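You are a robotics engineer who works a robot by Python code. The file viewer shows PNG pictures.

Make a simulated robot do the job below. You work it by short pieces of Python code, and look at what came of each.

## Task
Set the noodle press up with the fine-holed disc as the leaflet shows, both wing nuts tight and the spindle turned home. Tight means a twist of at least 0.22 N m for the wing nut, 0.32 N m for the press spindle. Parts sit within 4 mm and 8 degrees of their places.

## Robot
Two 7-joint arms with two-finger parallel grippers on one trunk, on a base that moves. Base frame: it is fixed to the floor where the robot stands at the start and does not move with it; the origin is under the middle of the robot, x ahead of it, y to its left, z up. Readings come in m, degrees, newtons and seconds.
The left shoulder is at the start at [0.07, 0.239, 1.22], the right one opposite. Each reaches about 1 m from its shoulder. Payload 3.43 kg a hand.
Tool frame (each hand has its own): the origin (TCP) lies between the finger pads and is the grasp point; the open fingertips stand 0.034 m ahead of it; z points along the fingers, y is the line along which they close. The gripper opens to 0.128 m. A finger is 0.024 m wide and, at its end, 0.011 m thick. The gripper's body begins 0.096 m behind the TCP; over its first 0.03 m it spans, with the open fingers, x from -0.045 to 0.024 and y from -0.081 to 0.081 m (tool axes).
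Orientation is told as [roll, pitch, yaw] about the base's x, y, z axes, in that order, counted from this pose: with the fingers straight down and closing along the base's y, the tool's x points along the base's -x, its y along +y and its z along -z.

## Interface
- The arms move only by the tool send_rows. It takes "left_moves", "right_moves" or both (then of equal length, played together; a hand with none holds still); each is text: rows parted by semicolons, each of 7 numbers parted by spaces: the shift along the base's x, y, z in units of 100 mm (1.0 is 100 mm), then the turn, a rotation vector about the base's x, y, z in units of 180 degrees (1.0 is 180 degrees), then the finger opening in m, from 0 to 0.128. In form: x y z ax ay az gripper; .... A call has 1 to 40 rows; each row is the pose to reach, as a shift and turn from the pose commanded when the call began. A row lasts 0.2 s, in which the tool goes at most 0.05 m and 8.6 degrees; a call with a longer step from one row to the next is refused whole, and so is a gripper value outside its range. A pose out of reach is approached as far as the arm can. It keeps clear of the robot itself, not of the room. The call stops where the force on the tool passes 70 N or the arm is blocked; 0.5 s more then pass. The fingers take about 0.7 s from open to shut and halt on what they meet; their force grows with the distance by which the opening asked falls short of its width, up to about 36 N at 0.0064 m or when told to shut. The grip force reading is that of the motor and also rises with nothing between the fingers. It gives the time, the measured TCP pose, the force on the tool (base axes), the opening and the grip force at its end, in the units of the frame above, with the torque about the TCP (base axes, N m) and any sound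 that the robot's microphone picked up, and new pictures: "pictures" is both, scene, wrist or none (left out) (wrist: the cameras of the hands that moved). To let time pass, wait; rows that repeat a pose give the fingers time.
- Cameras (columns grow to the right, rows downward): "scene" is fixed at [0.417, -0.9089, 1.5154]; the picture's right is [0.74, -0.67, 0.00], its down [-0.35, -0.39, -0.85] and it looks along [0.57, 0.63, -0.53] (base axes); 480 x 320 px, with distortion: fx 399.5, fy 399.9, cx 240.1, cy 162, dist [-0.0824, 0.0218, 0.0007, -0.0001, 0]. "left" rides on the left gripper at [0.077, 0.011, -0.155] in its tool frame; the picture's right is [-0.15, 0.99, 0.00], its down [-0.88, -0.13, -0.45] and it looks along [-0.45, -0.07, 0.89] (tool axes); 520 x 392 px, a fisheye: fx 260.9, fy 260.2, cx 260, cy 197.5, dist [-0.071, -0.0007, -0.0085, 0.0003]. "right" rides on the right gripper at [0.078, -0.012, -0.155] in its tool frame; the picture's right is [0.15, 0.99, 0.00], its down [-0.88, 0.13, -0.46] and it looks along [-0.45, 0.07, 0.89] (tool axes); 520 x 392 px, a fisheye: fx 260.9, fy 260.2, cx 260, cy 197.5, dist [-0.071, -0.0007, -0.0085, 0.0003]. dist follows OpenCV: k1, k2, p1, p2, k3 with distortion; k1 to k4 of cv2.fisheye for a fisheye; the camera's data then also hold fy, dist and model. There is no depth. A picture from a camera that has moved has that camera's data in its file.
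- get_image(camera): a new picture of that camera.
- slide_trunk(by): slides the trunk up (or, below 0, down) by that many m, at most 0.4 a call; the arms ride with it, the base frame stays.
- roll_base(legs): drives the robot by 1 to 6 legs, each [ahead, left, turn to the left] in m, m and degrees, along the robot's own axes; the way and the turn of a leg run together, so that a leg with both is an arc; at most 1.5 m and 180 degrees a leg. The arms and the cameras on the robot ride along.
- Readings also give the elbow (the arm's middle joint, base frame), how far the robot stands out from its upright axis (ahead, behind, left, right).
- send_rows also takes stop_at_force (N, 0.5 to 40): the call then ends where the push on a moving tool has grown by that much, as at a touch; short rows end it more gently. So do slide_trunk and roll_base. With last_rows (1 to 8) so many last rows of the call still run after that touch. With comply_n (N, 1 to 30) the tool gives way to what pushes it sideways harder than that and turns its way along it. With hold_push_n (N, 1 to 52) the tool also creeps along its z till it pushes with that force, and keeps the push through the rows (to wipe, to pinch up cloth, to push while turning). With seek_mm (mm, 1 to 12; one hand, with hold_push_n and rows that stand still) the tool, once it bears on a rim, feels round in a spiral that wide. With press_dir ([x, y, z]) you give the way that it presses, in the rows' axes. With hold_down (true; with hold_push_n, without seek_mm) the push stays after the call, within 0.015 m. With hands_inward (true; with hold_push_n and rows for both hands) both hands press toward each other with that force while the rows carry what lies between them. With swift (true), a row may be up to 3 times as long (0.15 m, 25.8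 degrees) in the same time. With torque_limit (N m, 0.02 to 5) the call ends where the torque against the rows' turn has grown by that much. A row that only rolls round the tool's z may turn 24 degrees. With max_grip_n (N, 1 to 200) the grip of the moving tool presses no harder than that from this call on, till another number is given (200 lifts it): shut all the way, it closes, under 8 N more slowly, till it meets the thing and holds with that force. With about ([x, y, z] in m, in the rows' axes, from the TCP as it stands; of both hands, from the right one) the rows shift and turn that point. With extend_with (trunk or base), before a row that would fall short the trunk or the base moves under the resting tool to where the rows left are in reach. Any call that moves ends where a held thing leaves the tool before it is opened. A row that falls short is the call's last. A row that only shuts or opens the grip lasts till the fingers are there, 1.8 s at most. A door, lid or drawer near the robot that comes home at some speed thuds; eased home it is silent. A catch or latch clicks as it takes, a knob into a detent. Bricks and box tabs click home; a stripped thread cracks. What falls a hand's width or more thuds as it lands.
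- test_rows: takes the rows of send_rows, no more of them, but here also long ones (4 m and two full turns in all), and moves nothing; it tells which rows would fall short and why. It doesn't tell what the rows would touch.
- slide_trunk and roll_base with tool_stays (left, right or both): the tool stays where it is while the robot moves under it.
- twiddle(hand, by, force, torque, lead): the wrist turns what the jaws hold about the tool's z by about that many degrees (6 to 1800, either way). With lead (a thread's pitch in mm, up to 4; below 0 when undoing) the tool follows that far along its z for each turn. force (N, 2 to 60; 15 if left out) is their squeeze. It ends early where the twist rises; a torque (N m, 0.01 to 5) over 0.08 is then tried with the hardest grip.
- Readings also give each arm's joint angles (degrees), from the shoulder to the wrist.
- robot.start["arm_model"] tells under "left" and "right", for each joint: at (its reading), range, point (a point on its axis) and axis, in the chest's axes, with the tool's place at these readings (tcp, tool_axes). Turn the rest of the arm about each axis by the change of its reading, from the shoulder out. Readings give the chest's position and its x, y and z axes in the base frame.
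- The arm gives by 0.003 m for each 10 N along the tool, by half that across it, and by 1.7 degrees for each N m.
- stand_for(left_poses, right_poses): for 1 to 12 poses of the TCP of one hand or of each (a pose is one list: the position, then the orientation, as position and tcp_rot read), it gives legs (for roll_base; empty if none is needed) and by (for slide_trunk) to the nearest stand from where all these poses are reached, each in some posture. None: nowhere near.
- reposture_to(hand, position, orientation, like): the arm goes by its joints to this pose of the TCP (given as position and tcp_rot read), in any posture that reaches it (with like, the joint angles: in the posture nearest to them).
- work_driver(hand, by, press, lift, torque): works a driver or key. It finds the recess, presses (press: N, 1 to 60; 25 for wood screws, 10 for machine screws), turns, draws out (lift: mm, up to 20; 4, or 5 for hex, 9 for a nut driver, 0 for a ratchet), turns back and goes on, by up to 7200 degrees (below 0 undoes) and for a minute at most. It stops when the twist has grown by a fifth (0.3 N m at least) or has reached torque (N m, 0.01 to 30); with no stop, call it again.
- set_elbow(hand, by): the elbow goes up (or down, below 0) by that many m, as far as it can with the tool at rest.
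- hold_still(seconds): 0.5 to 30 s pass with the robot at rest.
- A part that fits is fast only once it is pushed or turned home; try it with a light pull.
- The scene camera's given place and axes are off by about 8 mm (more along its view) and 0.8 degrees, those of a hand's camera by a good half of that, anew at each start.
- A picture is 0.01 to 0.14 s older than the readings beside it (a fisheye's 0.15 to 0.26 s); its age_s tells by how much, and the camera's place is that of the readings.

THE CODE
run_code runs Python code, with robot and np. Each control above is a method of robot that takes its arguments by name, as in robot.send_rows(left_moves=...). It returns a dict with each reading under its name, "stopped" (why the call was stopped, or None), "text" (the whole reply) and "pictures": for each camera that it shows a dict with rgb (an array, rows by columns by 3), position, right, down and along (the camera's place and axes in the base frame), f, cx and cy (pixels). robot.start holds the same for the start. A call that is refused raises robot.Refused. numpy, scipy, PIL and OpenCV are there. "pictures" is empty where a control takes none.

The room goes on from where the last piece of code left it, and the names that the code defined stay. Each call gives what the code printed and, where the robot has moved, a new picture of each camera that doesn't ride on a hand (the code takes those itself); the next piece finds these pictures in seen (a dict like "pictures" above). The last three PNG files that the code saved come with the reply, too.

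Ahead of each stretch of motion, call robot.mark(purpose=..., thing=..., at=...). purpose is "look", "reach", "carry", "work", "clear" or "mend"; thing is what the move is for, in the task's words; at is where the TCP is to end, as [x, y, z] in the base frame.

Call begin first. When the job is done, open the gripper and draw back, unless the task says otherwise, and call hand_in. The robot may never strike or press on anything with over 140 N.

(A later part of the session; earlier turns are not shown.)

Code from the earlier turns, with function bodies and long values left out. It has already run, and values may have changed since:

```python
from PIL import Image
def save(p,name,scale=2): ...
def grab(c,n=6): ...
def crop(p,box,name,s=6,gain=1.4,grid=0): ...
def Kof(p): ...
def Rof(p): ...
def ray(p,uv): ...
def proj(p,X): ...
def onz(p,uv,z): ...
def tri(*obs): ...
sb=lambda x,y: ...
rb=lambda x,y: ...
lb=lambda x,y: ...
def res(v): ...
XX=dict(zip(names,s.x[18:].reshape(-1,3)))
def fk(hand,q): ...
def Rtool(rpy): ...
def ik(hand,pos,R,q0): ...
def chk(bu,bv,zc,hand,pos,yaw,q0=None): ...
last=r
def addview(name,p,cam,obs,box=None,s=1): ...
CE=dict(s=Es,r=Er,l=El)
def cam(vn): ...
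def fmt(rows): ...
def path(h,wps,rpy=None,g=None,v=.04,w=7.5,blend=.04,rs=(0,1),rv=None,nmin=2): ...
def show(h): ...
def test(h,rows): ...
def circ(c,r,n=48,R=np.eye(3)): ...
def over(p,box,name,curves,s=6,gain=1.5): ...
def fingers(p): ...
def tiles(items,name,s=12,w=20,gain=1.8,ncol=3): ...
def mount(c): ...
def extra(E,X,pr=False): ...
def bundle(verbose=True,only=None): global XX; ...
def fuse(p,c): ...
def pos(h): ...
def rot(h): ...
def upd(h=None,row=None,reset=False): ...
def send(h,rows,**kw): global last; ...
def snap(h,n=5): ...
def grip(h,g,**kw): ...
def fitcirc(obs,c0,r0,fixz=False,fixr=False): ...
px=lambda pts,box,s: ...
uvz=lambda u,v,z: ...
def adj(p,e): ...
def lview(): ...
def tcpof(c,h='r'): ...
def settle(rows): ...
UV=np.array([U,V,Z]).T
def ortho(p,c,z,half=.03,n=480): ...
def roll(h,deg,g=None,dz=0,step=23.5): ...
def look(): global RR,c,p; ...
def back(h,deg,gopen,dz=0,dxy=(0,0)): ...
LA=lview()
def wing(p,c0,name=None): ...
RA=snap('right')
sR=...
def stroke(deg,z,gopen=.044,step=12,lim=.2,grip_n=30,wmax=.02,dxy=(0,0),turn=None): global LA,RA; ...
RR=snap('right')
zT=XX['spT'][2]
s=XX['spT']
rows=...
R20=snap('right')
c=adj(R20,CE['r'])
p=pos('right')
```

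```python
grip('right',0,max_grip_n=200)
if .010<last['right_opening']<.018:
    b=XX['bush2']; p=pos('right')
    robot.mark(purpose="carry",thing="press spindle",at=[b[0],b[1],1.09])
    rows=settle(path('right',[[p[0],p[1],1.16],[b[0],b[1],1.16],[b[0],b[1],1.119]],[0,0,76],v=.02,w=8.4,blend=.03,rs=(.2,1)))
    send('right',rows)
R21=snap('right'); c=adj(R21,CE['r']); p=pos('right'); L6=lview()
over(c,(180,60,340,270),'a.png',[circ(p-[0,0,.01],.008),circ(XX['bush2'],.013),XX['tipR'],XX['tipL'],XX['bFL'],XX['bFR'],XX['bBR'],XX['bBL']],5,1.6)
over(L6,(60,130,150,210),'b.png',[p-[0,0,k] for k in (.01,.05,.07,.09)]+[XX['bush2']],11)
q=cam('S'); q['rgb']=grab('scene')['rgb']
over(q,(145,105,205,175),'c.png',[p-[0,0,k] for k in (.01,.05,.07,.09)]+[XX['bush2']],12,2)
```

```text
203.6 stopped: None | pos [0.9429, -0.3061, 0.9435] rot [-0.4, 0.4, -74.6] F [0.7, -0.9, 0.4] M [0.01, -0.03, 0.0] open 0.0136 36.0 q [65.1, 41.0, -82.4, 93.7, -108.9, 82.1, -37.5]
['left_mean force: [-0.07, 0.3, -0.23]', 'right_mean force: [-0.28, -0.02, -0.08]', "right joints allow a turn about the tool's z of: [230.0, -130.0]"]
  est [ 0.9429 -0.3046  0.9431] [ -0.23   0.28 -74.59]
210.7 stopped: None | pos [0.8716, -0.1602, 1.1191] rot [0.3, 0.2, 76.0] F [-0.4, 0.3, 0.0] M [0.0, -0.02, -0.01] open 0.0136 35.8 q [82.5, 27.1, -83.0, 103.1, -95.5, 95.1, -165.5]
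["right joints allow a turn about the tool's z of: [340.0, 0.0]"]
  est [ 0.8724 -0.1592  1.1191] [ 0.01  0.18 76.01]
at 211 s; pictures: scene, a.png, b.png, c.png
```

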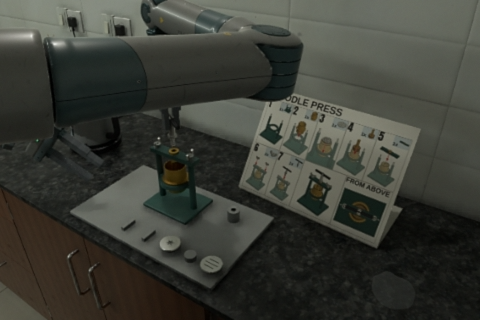

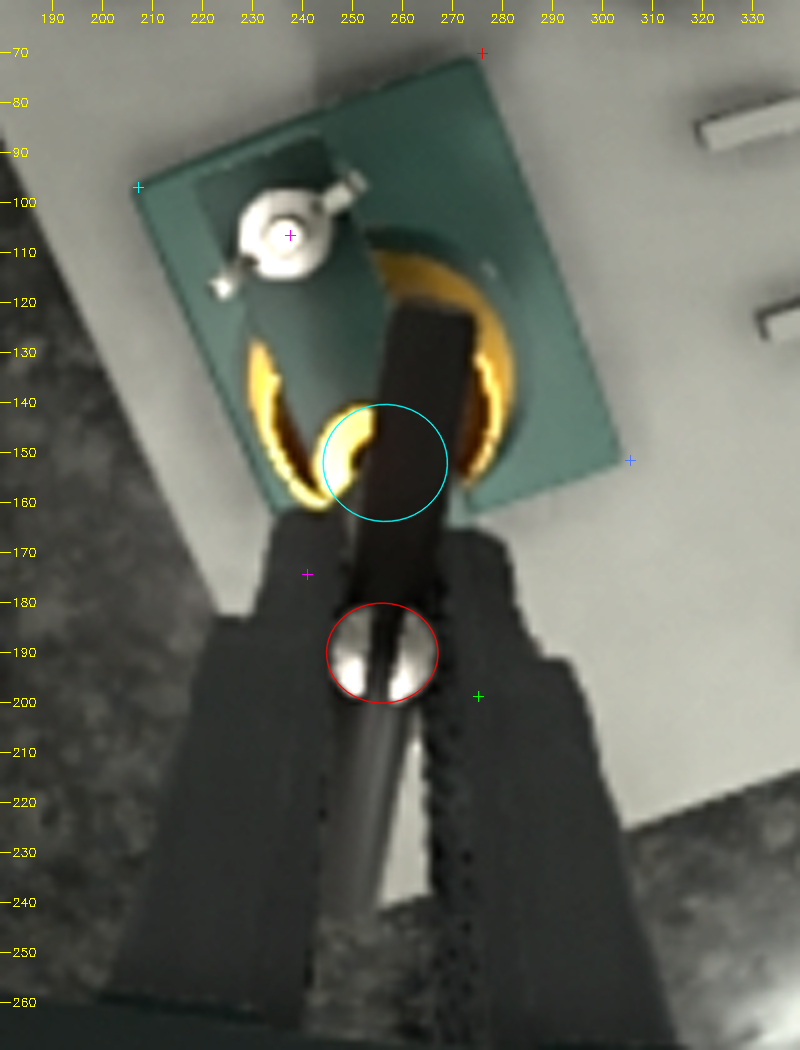

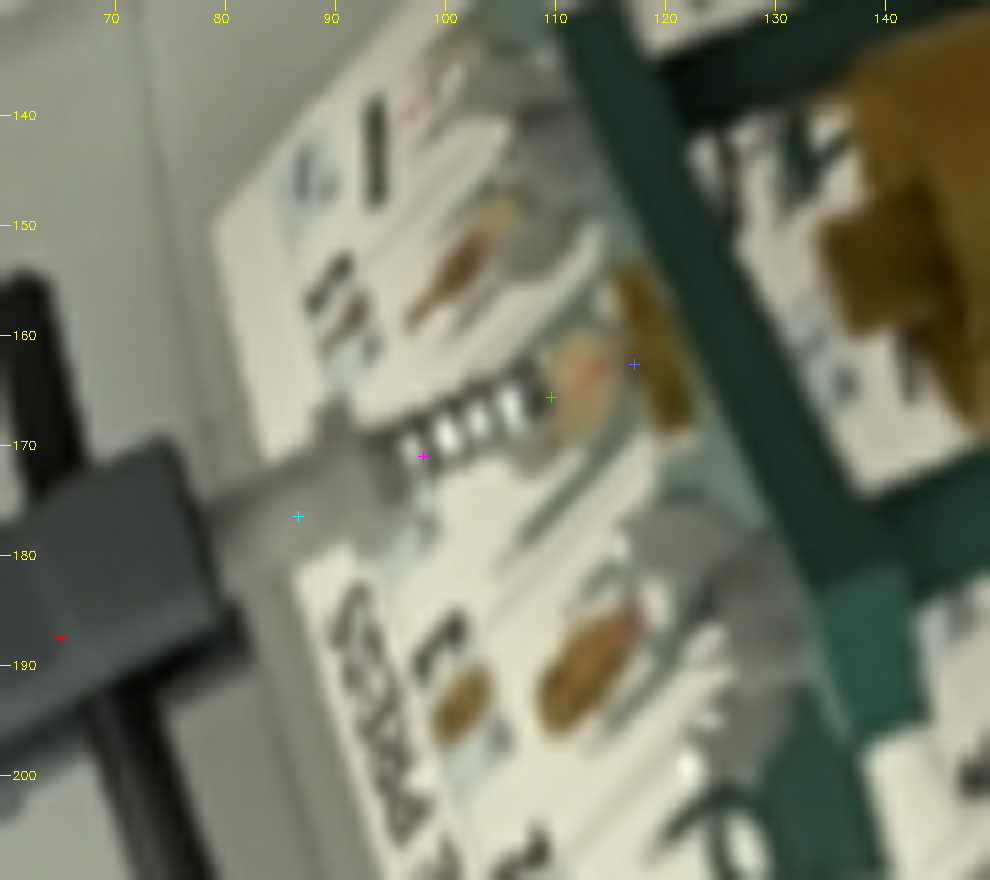

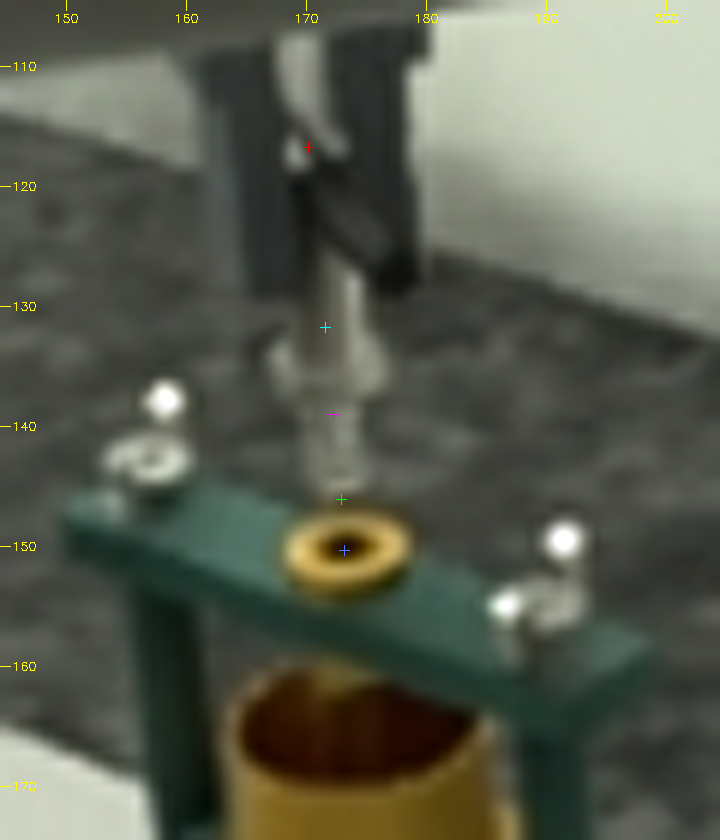

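```python
d=np.array([.0015,-.0002,0])
send('right',path('right',[p+d-[0,0,.009],p+d-[0,0,.035]],v=.0035),stop_at_force=4)
def look2():
    global RR,c,p
    RR=snap('right'); c=adj(RR,CE['r']); p=pos('right')
    over(c,(180,80,340,270),'a.png',[circ(p-[0,0,.01],.008),circ(XX['bush2'],.013),XX['tipR'],XX['tipL'],XX['bFL'],XX['bFR'],XX['bBR'],XX['bBL']],5,1.6)
    over(lview(),(60,130,150,210),'b.png',[p-[0,0,k] for k in (.01,.05,.07,.09)]+[XX['bush2']],11)
look2()
```

```text
213.4 stopped: stopped in row 11 (right hand): the force on the tool changed by as much as was asked; the commanded pose now lies on the row's line, as far along as the tool got | pos [0.8734, -0.1586, 1.0942] rot [0.2, 0.2, 76.0] F [-0.3, 4.0, -2.5] M [-0.31, -0.19, -0.04] open 0.0136 35.8 q [80.5, 27.2, -84.1, 102.8, -97.8, 93.3, -165.9]
["right joints allow a turn about the tool's z of: [340.0, 0.0]", "stopped in row 11 (right hand): the force on the tool changed by as much as was asked; the commanded pose now lies on the row's line, as far along as the tool got"]
  est [ 0.8726 -0.1584  1.0939] [ 0.24  0.15 76.02]
at 213 s; pictures: scene, a.png, b.png
```

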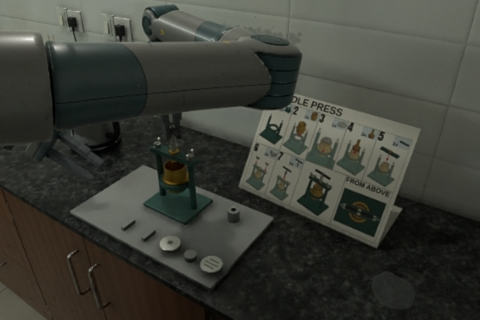

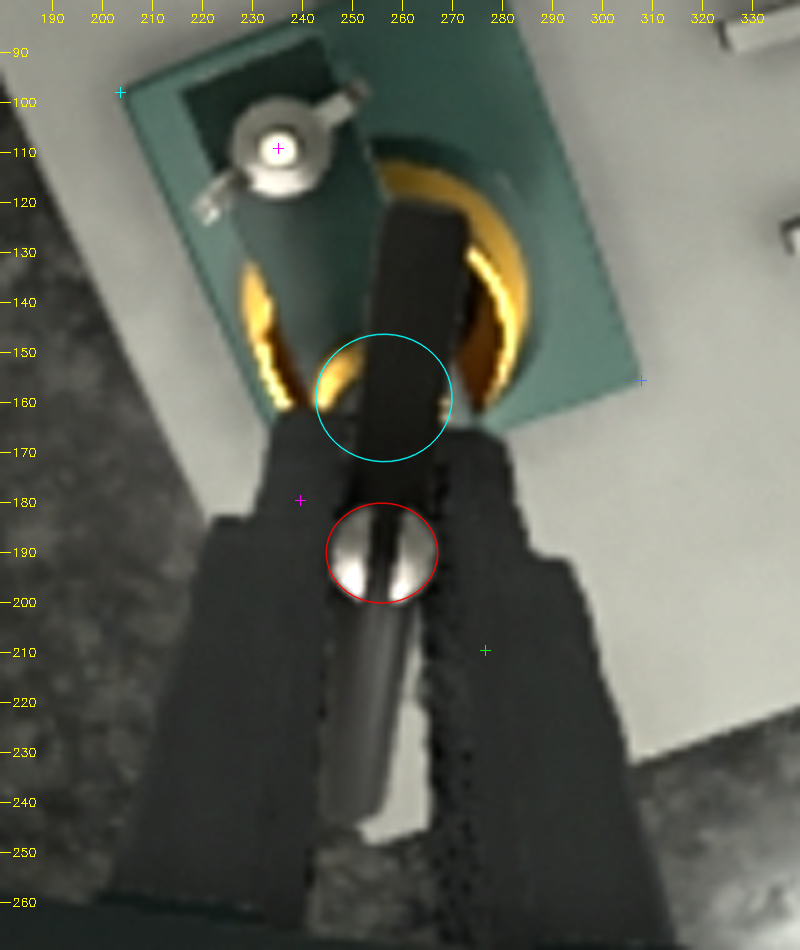

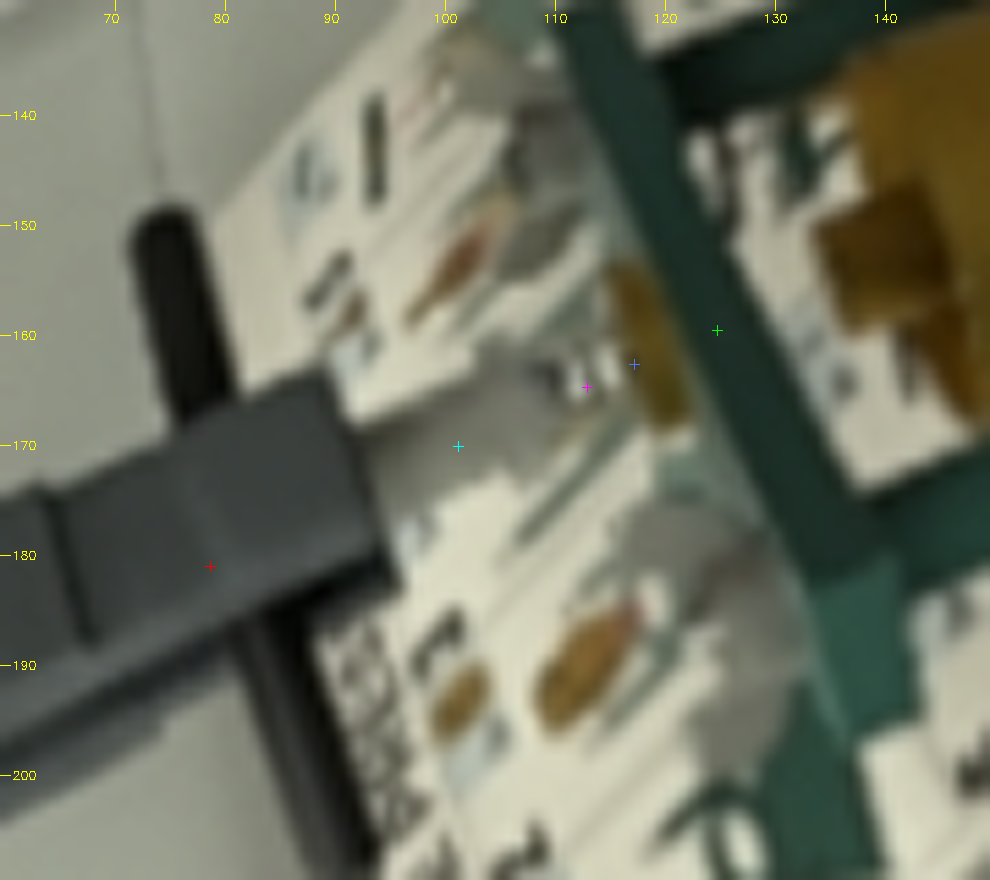

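```python
robot.mark(purpose="work",thing="press spindle",at=[b[0],b[1],1.082])
send('right',roll('right',-334,step=20),hold_push_n=4,torque_limit=.25)
look2()
```

```text
218.1 stopped: None | pos [0.8732, -0.1589, 1.0888] rot [0.0, 0.0, 101.9] F [-1.9, 5.8, 1.3] M [0.01, -0.02, 0.07] open 0.0136 36.1 q [62.2, 21.7, -58.5, 102.8, -112.9, 113.7, 162.3]
["right joints allow a turn about the tool's z of: [10.0, -340.0]"]
  est [ 0.8724 -0.158   1.0891] [  0.05  -0.01 101.91]
at 218 s; pictures: scene, a.png, b.png
```

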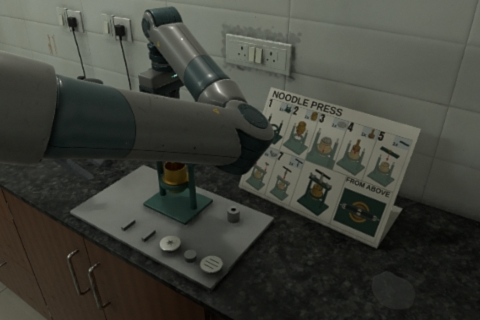

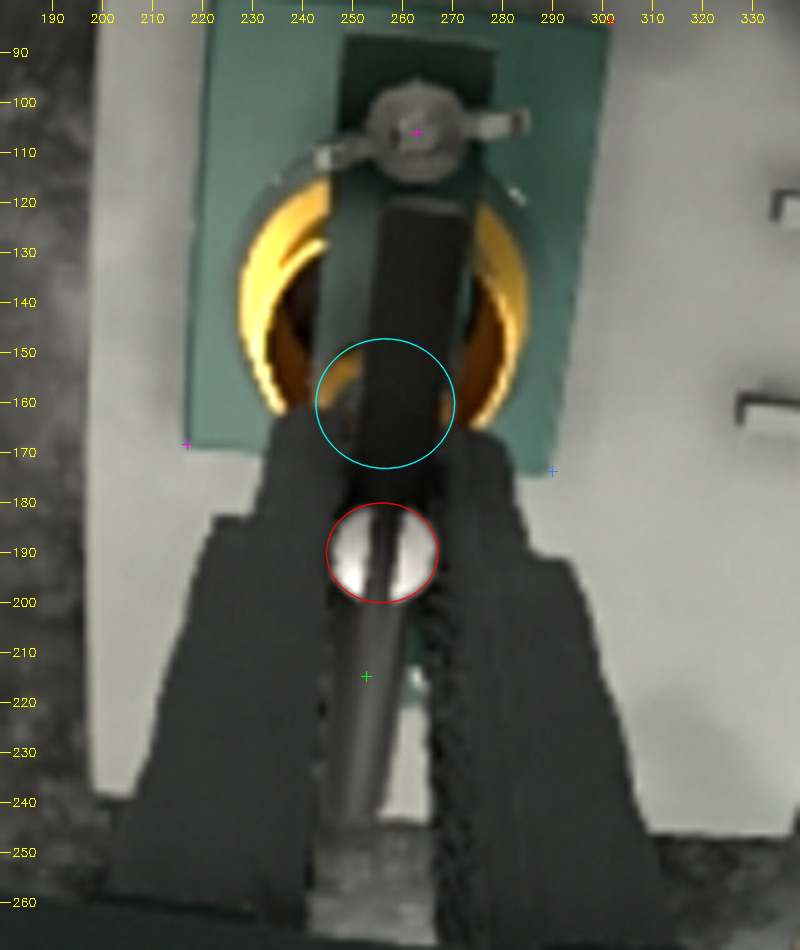

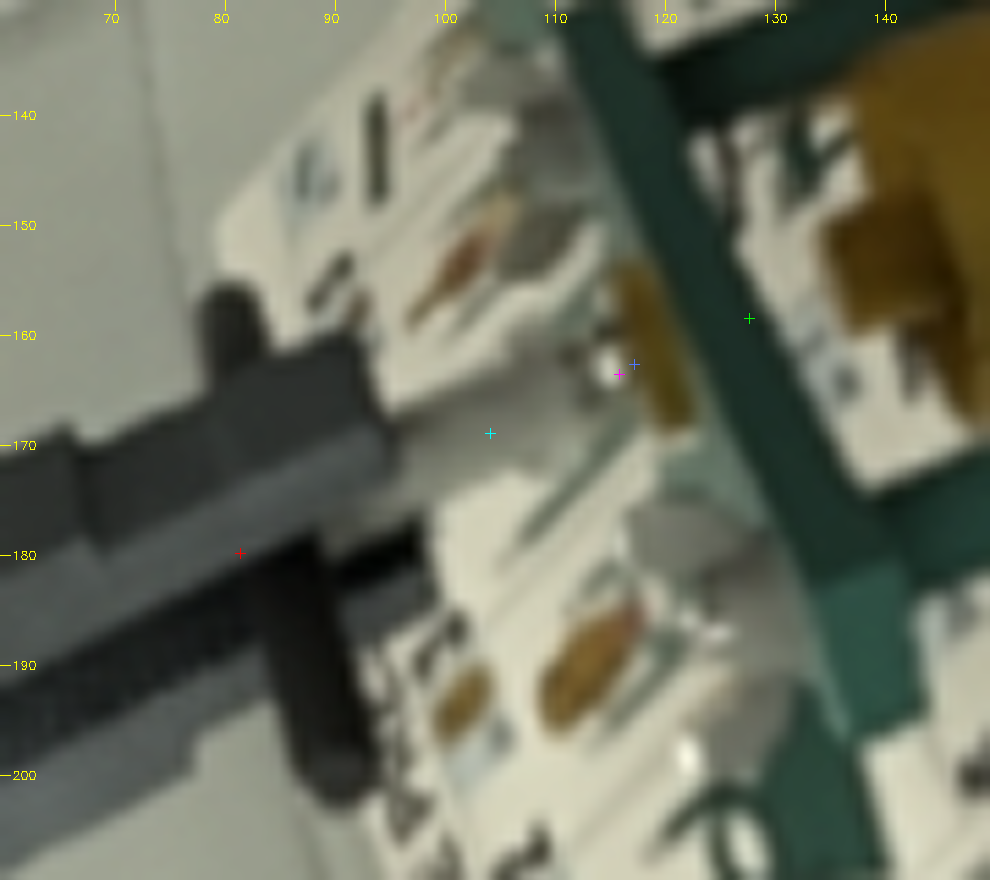

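```python
ok=stroke(338,1.089,gopen=.12,step=18,lim=.25,dxy=(-.0002,.0008),grip_n=200,wmax=.024)
look2()
```

```text
223.9 stopped: None | pos [0.8717, -0.1592, 1.0892] rot [0.3, 0.0, 80.2] F [-4.6, -1.3, -1.1] M [0.14, -0.16, 0.02] open 0.0136 36.0 q [84.3, 27.4, -90.3, 102.6, -95.5, 88.2, -169.7]
["right joints allow a turn about the tool's z of: [350.0, 0.0]"]
  est [ 0.8721 -0.1582  1.0896] [ 0.17 -0.01 80.04]
228.5 stopped: None | pos [0.8722, -0.1586, 1.0831] rot [0.2, 0.0, 102.0] F [-3.3, 1.8, 1.9] M [0.05, -0.05, 0.07] open 0.0136 36.1 q [68.6, 24.9, -68.9, 102.6, -107.0, 104.9, 165.0]
["right joints allow a turn about the tool's z of: [10.0, -340.0]"]
  est [ 0.8724 -0.1589  1.0843] [  0.12  -0.02 102.05]
at 229 s; pictures: scene, a.png, b.png
```

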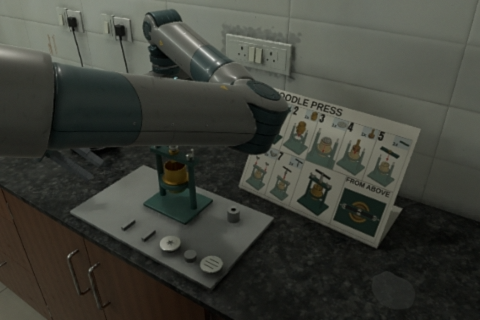

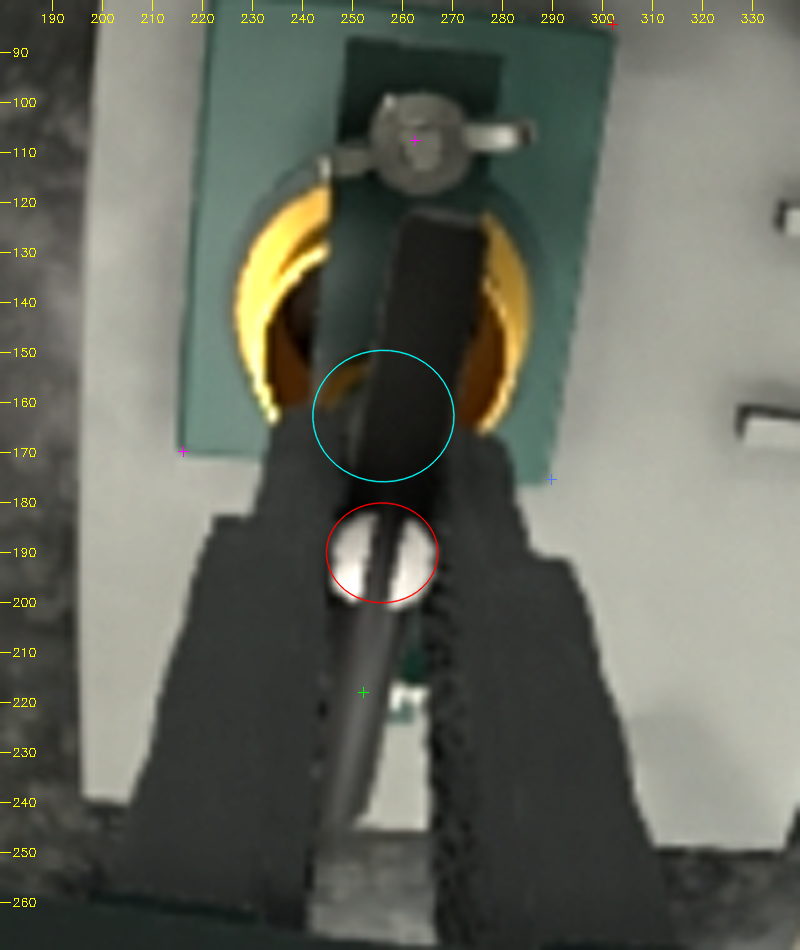

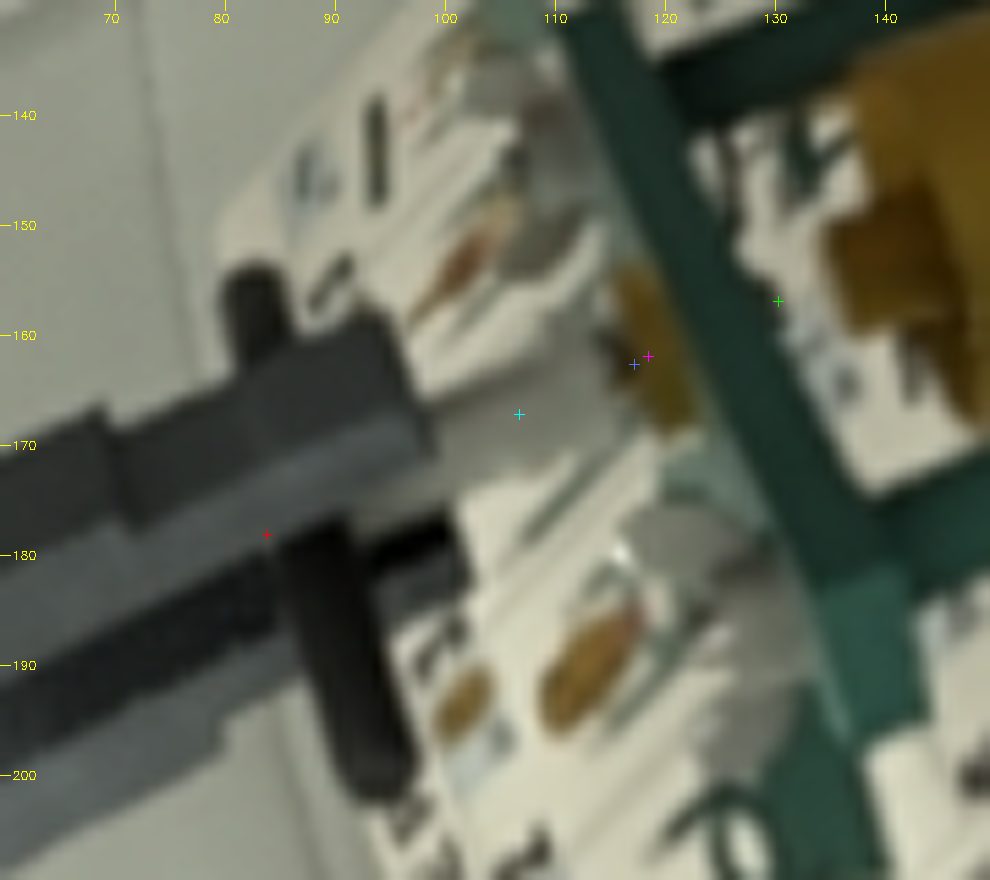

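```python
ok=stroke(338,1.0855,gopen=.12,step=7.5,lim=.18,dxy=(-.0005,.0005),grip_n=200,wmax=.024,turn=300)
look2()
```

```text
233.9 stopped: None | pos [0.8737, -0.1614, 1.086] rot [0.2, 0.0, 80.2] F [-1.4, -2.5, 1.7] M [-0.06, -0.01, -0.1] open 0.0136 35.7 q [84.3, 27.5, -90.8, 102.6, -95.5, 87.7, -169.6]
["right joints allow a turn about the tool's z of: [350.0, 0.0]"]
  est [ 0.8724 -0.1597  1.086 ] [ 0.21 -0.03 80.07]
242.5 stopped: None | pos [0.8742, -0.16, 1.0806] rot [0.0, 0.1, 139.8] F [2.5, -0.2, 1.9] M [-0.02, 0.01, 0.07] open 0.0136 36.4 q [70.8, 25.7, -72.4, 102.6, -105.4, 102.1, 127.9]
["right joints allow a turn about the tool's z of: [50.0, -300.0]"]
  est [ 0.874  -0.1603  1.0811] [ -0.     0.08 139.87]
at 243 s; pictures: scene, a.png, b.png
```

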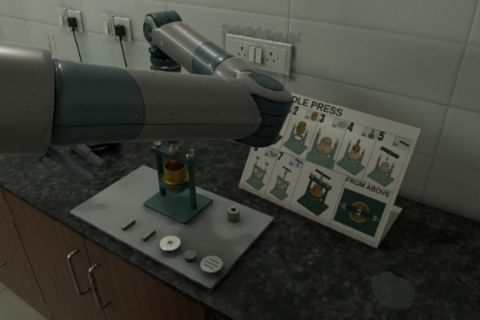

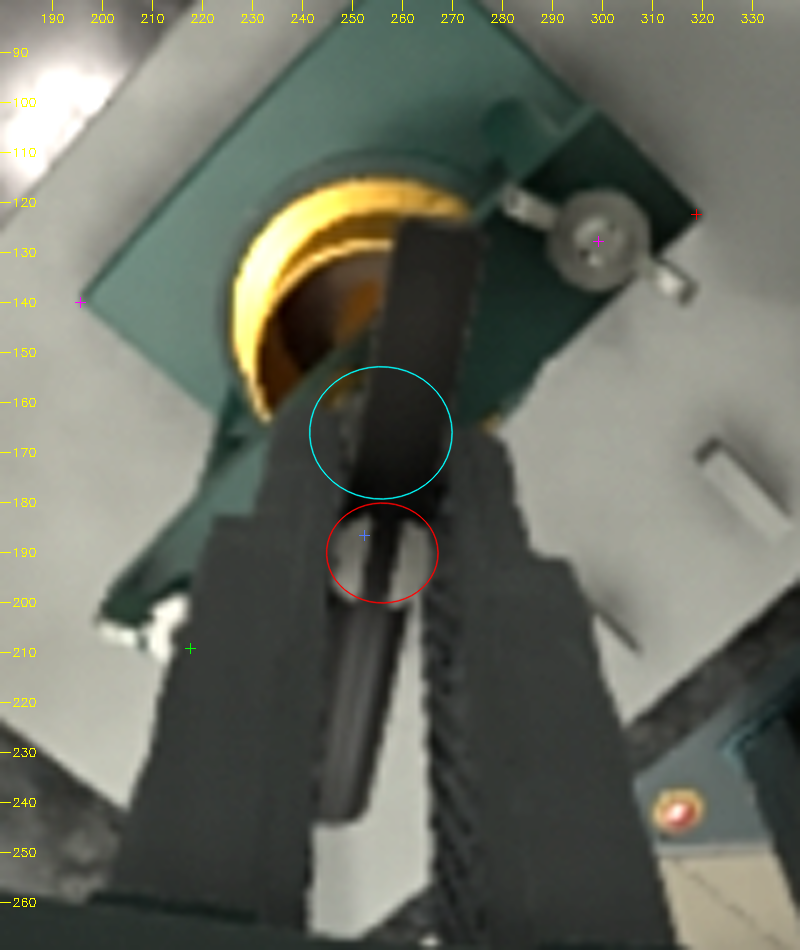

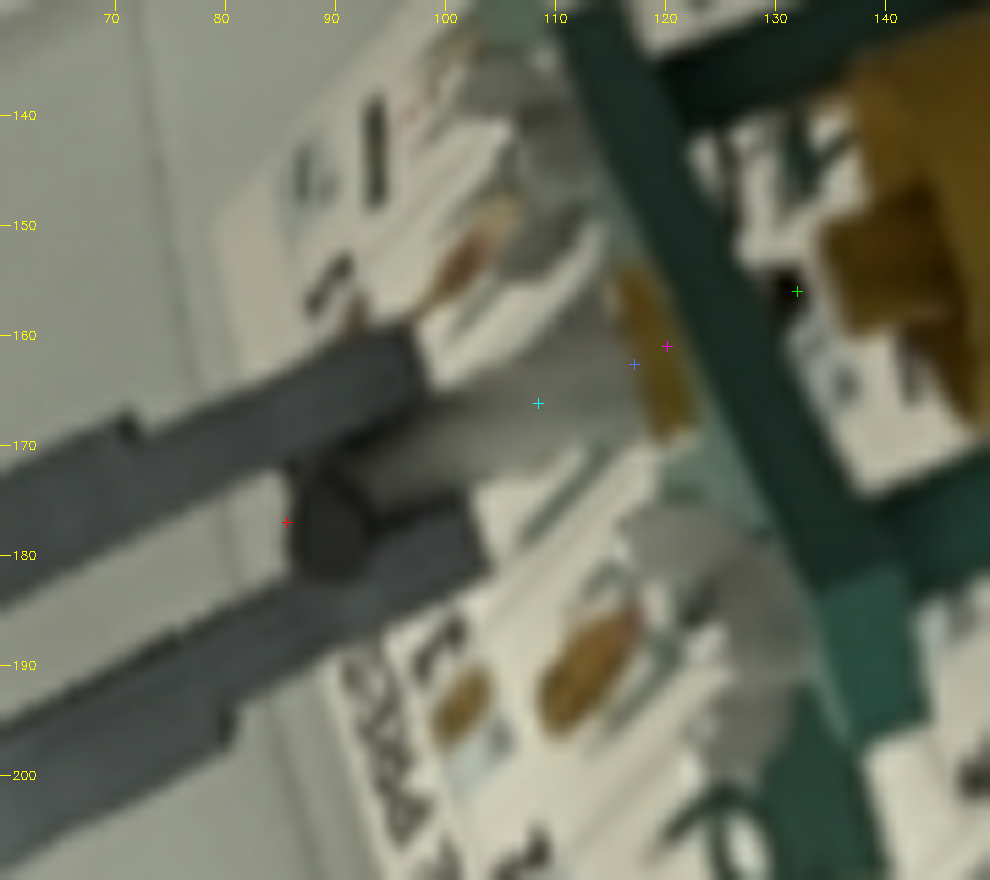

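```python
ok=stroke(180,1.081,gopen=.12,step=5,lim=.18,dxy=(-.0006,.0006),grip_n=200,wmax=.024,turn=200)
look2()
```

```text
246.7 stopped: None | pos [0.8728, -0.1592, 1.0813] rot [0.2, 0.1, -39.8] F [0.4, -0.4, 0.5] M [0.13, -0.1, 0.0] open 0.0136 35.6 q [80.7, 27.3, -86.3, 102.8, -98.4, 91.0, -49.8]
["right joints allow a turn about the tool's z of: [230.0, -120.0]"]
  est [ 0.8729 -0.1595  1.0815] [  0.07   0.11 -39.97]
249.2 stopped: stopped in row 10 (right hand): the torque grew by the amount asked; the commanded pose is now the measured one | pos [0.8731, -0.1597, 1.0811] rot [0.0, 0.1, -80.7] F [1.3, 1.3, 1.0] M [0.04, -0.02, -0.27] open 0.0136 35.9 q [78.9, 27.2, -84.0, 102.8, -99.6, 92.9, -9.3]
["right joints allow a turn about the tool's z of: [190.0, -160.0]", 'stopped in row 10 (right hand): the torque grew by the amount asked; the commanded pose is now the measured one']
  est [ 0.8724 -0.1589  1.0806] [  0.05   0.09 -80.65]
at 249 s; pictures: scene, a.png, b.png
```

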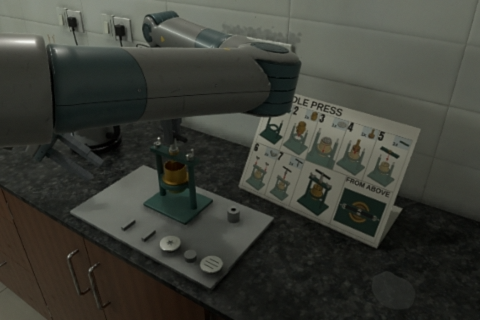

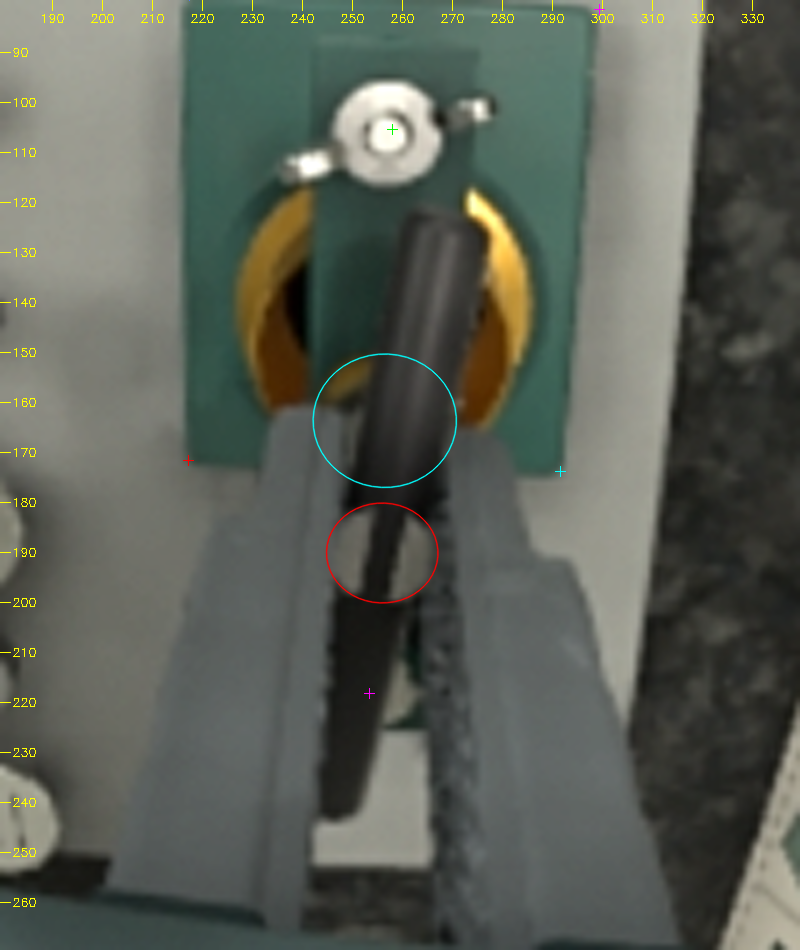

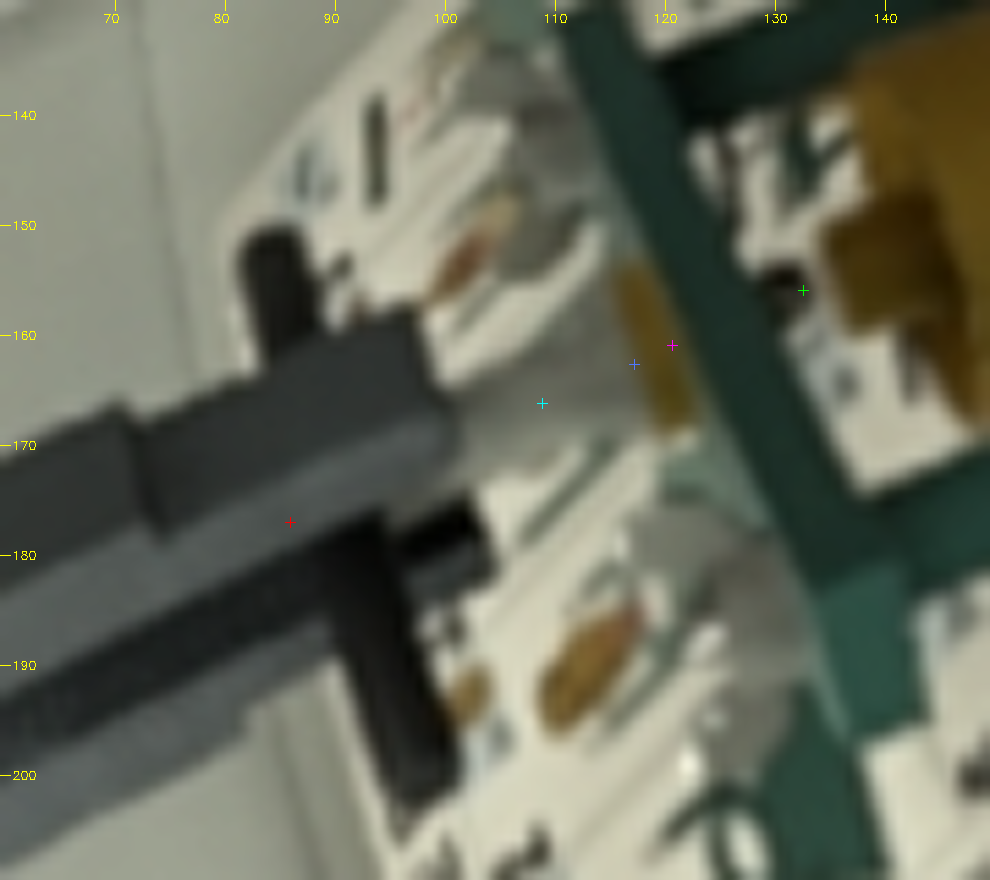

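```python
send('right',settle(roll('right',-10,step=2)))
for i in range(3):
    m=last['right_moment'][2]
    if m>=.45: break
    send('right',settle(roll('right',-min(6,(.55-m)/.04),step=2)))
look2()
```

```text
250.6 stopped: None | pos [0.8731, -0.1595, 1.081] rot [-0.1, 0.0, -89.4] F [2.1, 0.2, 0.9] M [0.03, -0.01, 0.33] open 0.0136 36.1 q [78.6, 27.0, -83.5, 102.7, -99.9, 93.4, -0.6]
["right joints allow a turn about the tool's z of: [180.0, -170.0]"]
  est [ 0.8726 -0.159   1.081 ] [  0.02   0.04 -90.03]
251.5 stopped: None | pos [0.8732, -0.1594, 1.081] rot [-0.1, -0.1, -94.6] F [1.7, 1.5, -0.4] M [0.08, -0.01, 0.4] open 0.0137 36.0 q [78.3, 27.0, -83.1, 102.7, -100.0, 93.7, 4.6]
["right joints allow a turn about the tool's z of: [170.0, -170.0]"]
  est [ 0.8727 -0.1589  1.0809] [ -0.01  -0.01 -95.23]
252.4 stopped: None | pos [0.8732, -0.1595, 1.0809] rot [0.0, -0.1, -98.3] F [1.6, 0.4, -0.3] M [0.03, -0.04, 0.52] open 0.0137 36.0 q [78.2, 27.0, -82.9, 102.7, -100.2, 93.9, 8.2]
["right joints allow a turn about the tool's z of: [170.0, -180.0]"]
  est [ 0.8728 -0.1589  1.0809] [ -0.01  -0.08 -98.45]
at 252 s; pictures: scene, a.png, b.png
```

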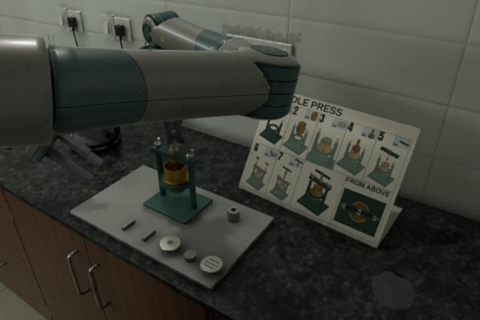

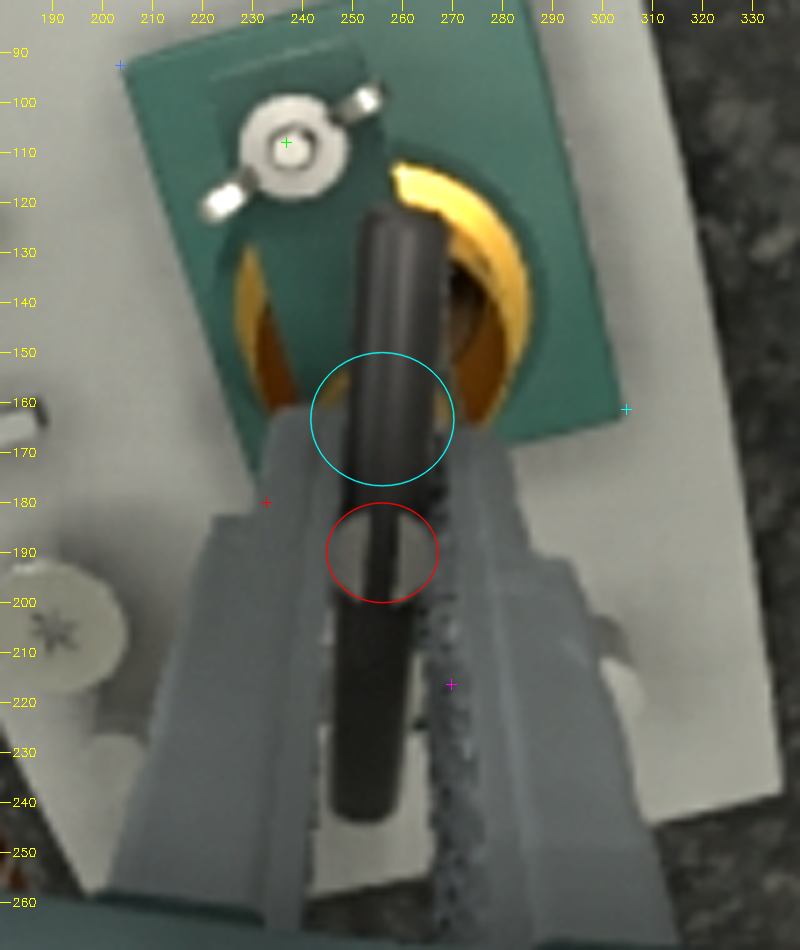

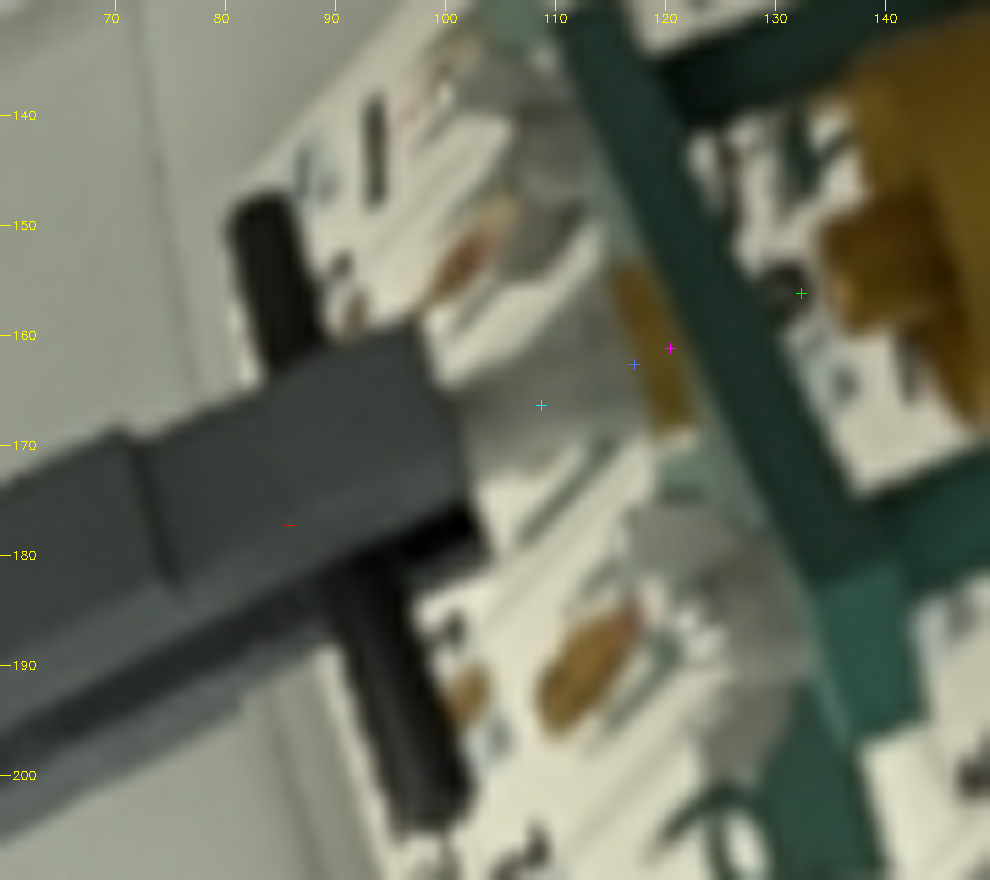

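```python
e=uvz(.76,-.50,1.20)
robot.mark(purpose="clear",thing="press spindle",at=list(e))
grip('right',.05); p=pos('right')
send('right',path('right',[[p[0],p[1],1.17],e],g=.09,v=.03,blend=.04))
RR=snap('right'); crop(RR,(60,0,420,250),'a.png',4,1.4)
crop(grab('scene'),(65,110,280,295),'b.png',6,1.7)
q=grab('left'); crop(q,(60,60,260,230),'c.png',6,1.5); Image.open('c.png').rotate(-110,expand=True).save('c.png')
```

```text
253.0 stopped: None | pos [0.8726, -0.1602, 1.0811] rot [0.1, -0.1, -99.3] F [0.5, -0.1, 0.8] M [0.02, -0.02, 0.03] open 0.0501 0.0 q [78.1, 27.0, -82.9, 102.7, -100.1, 94.0, 9.2]
['left_mean force: [0.07, -0.34, -0.16]', 'right_mean force: [0.65, 0.55, 0.03]', "right joints allow a turn about the tool's z of: [170.0, -180.0]"]
  est [ 0.8727 -0.1591  1.081 ] [  0.    -0.12 -98.67]
255.6 stopped: None | pos [0.8651, -0.2836, 1.1991] rot [0.4, 0.1, -99.3] F [0.3, 0.2, 0.6] M [0.02, -0.01, 0.02] open 0.0888 0.0 q [85.9, 43.1, -74.9, 115.1, -88.0, 102.2, 6.3]
["right joints allow a turn about the tool's z of: [160.0, -170.0]"]
  est [ 0.8646 -0.2833  1.1998] [  0.14  -0.07 -98.99]
at 256 s; pictures: scene, a.png, b.png, c.png
```

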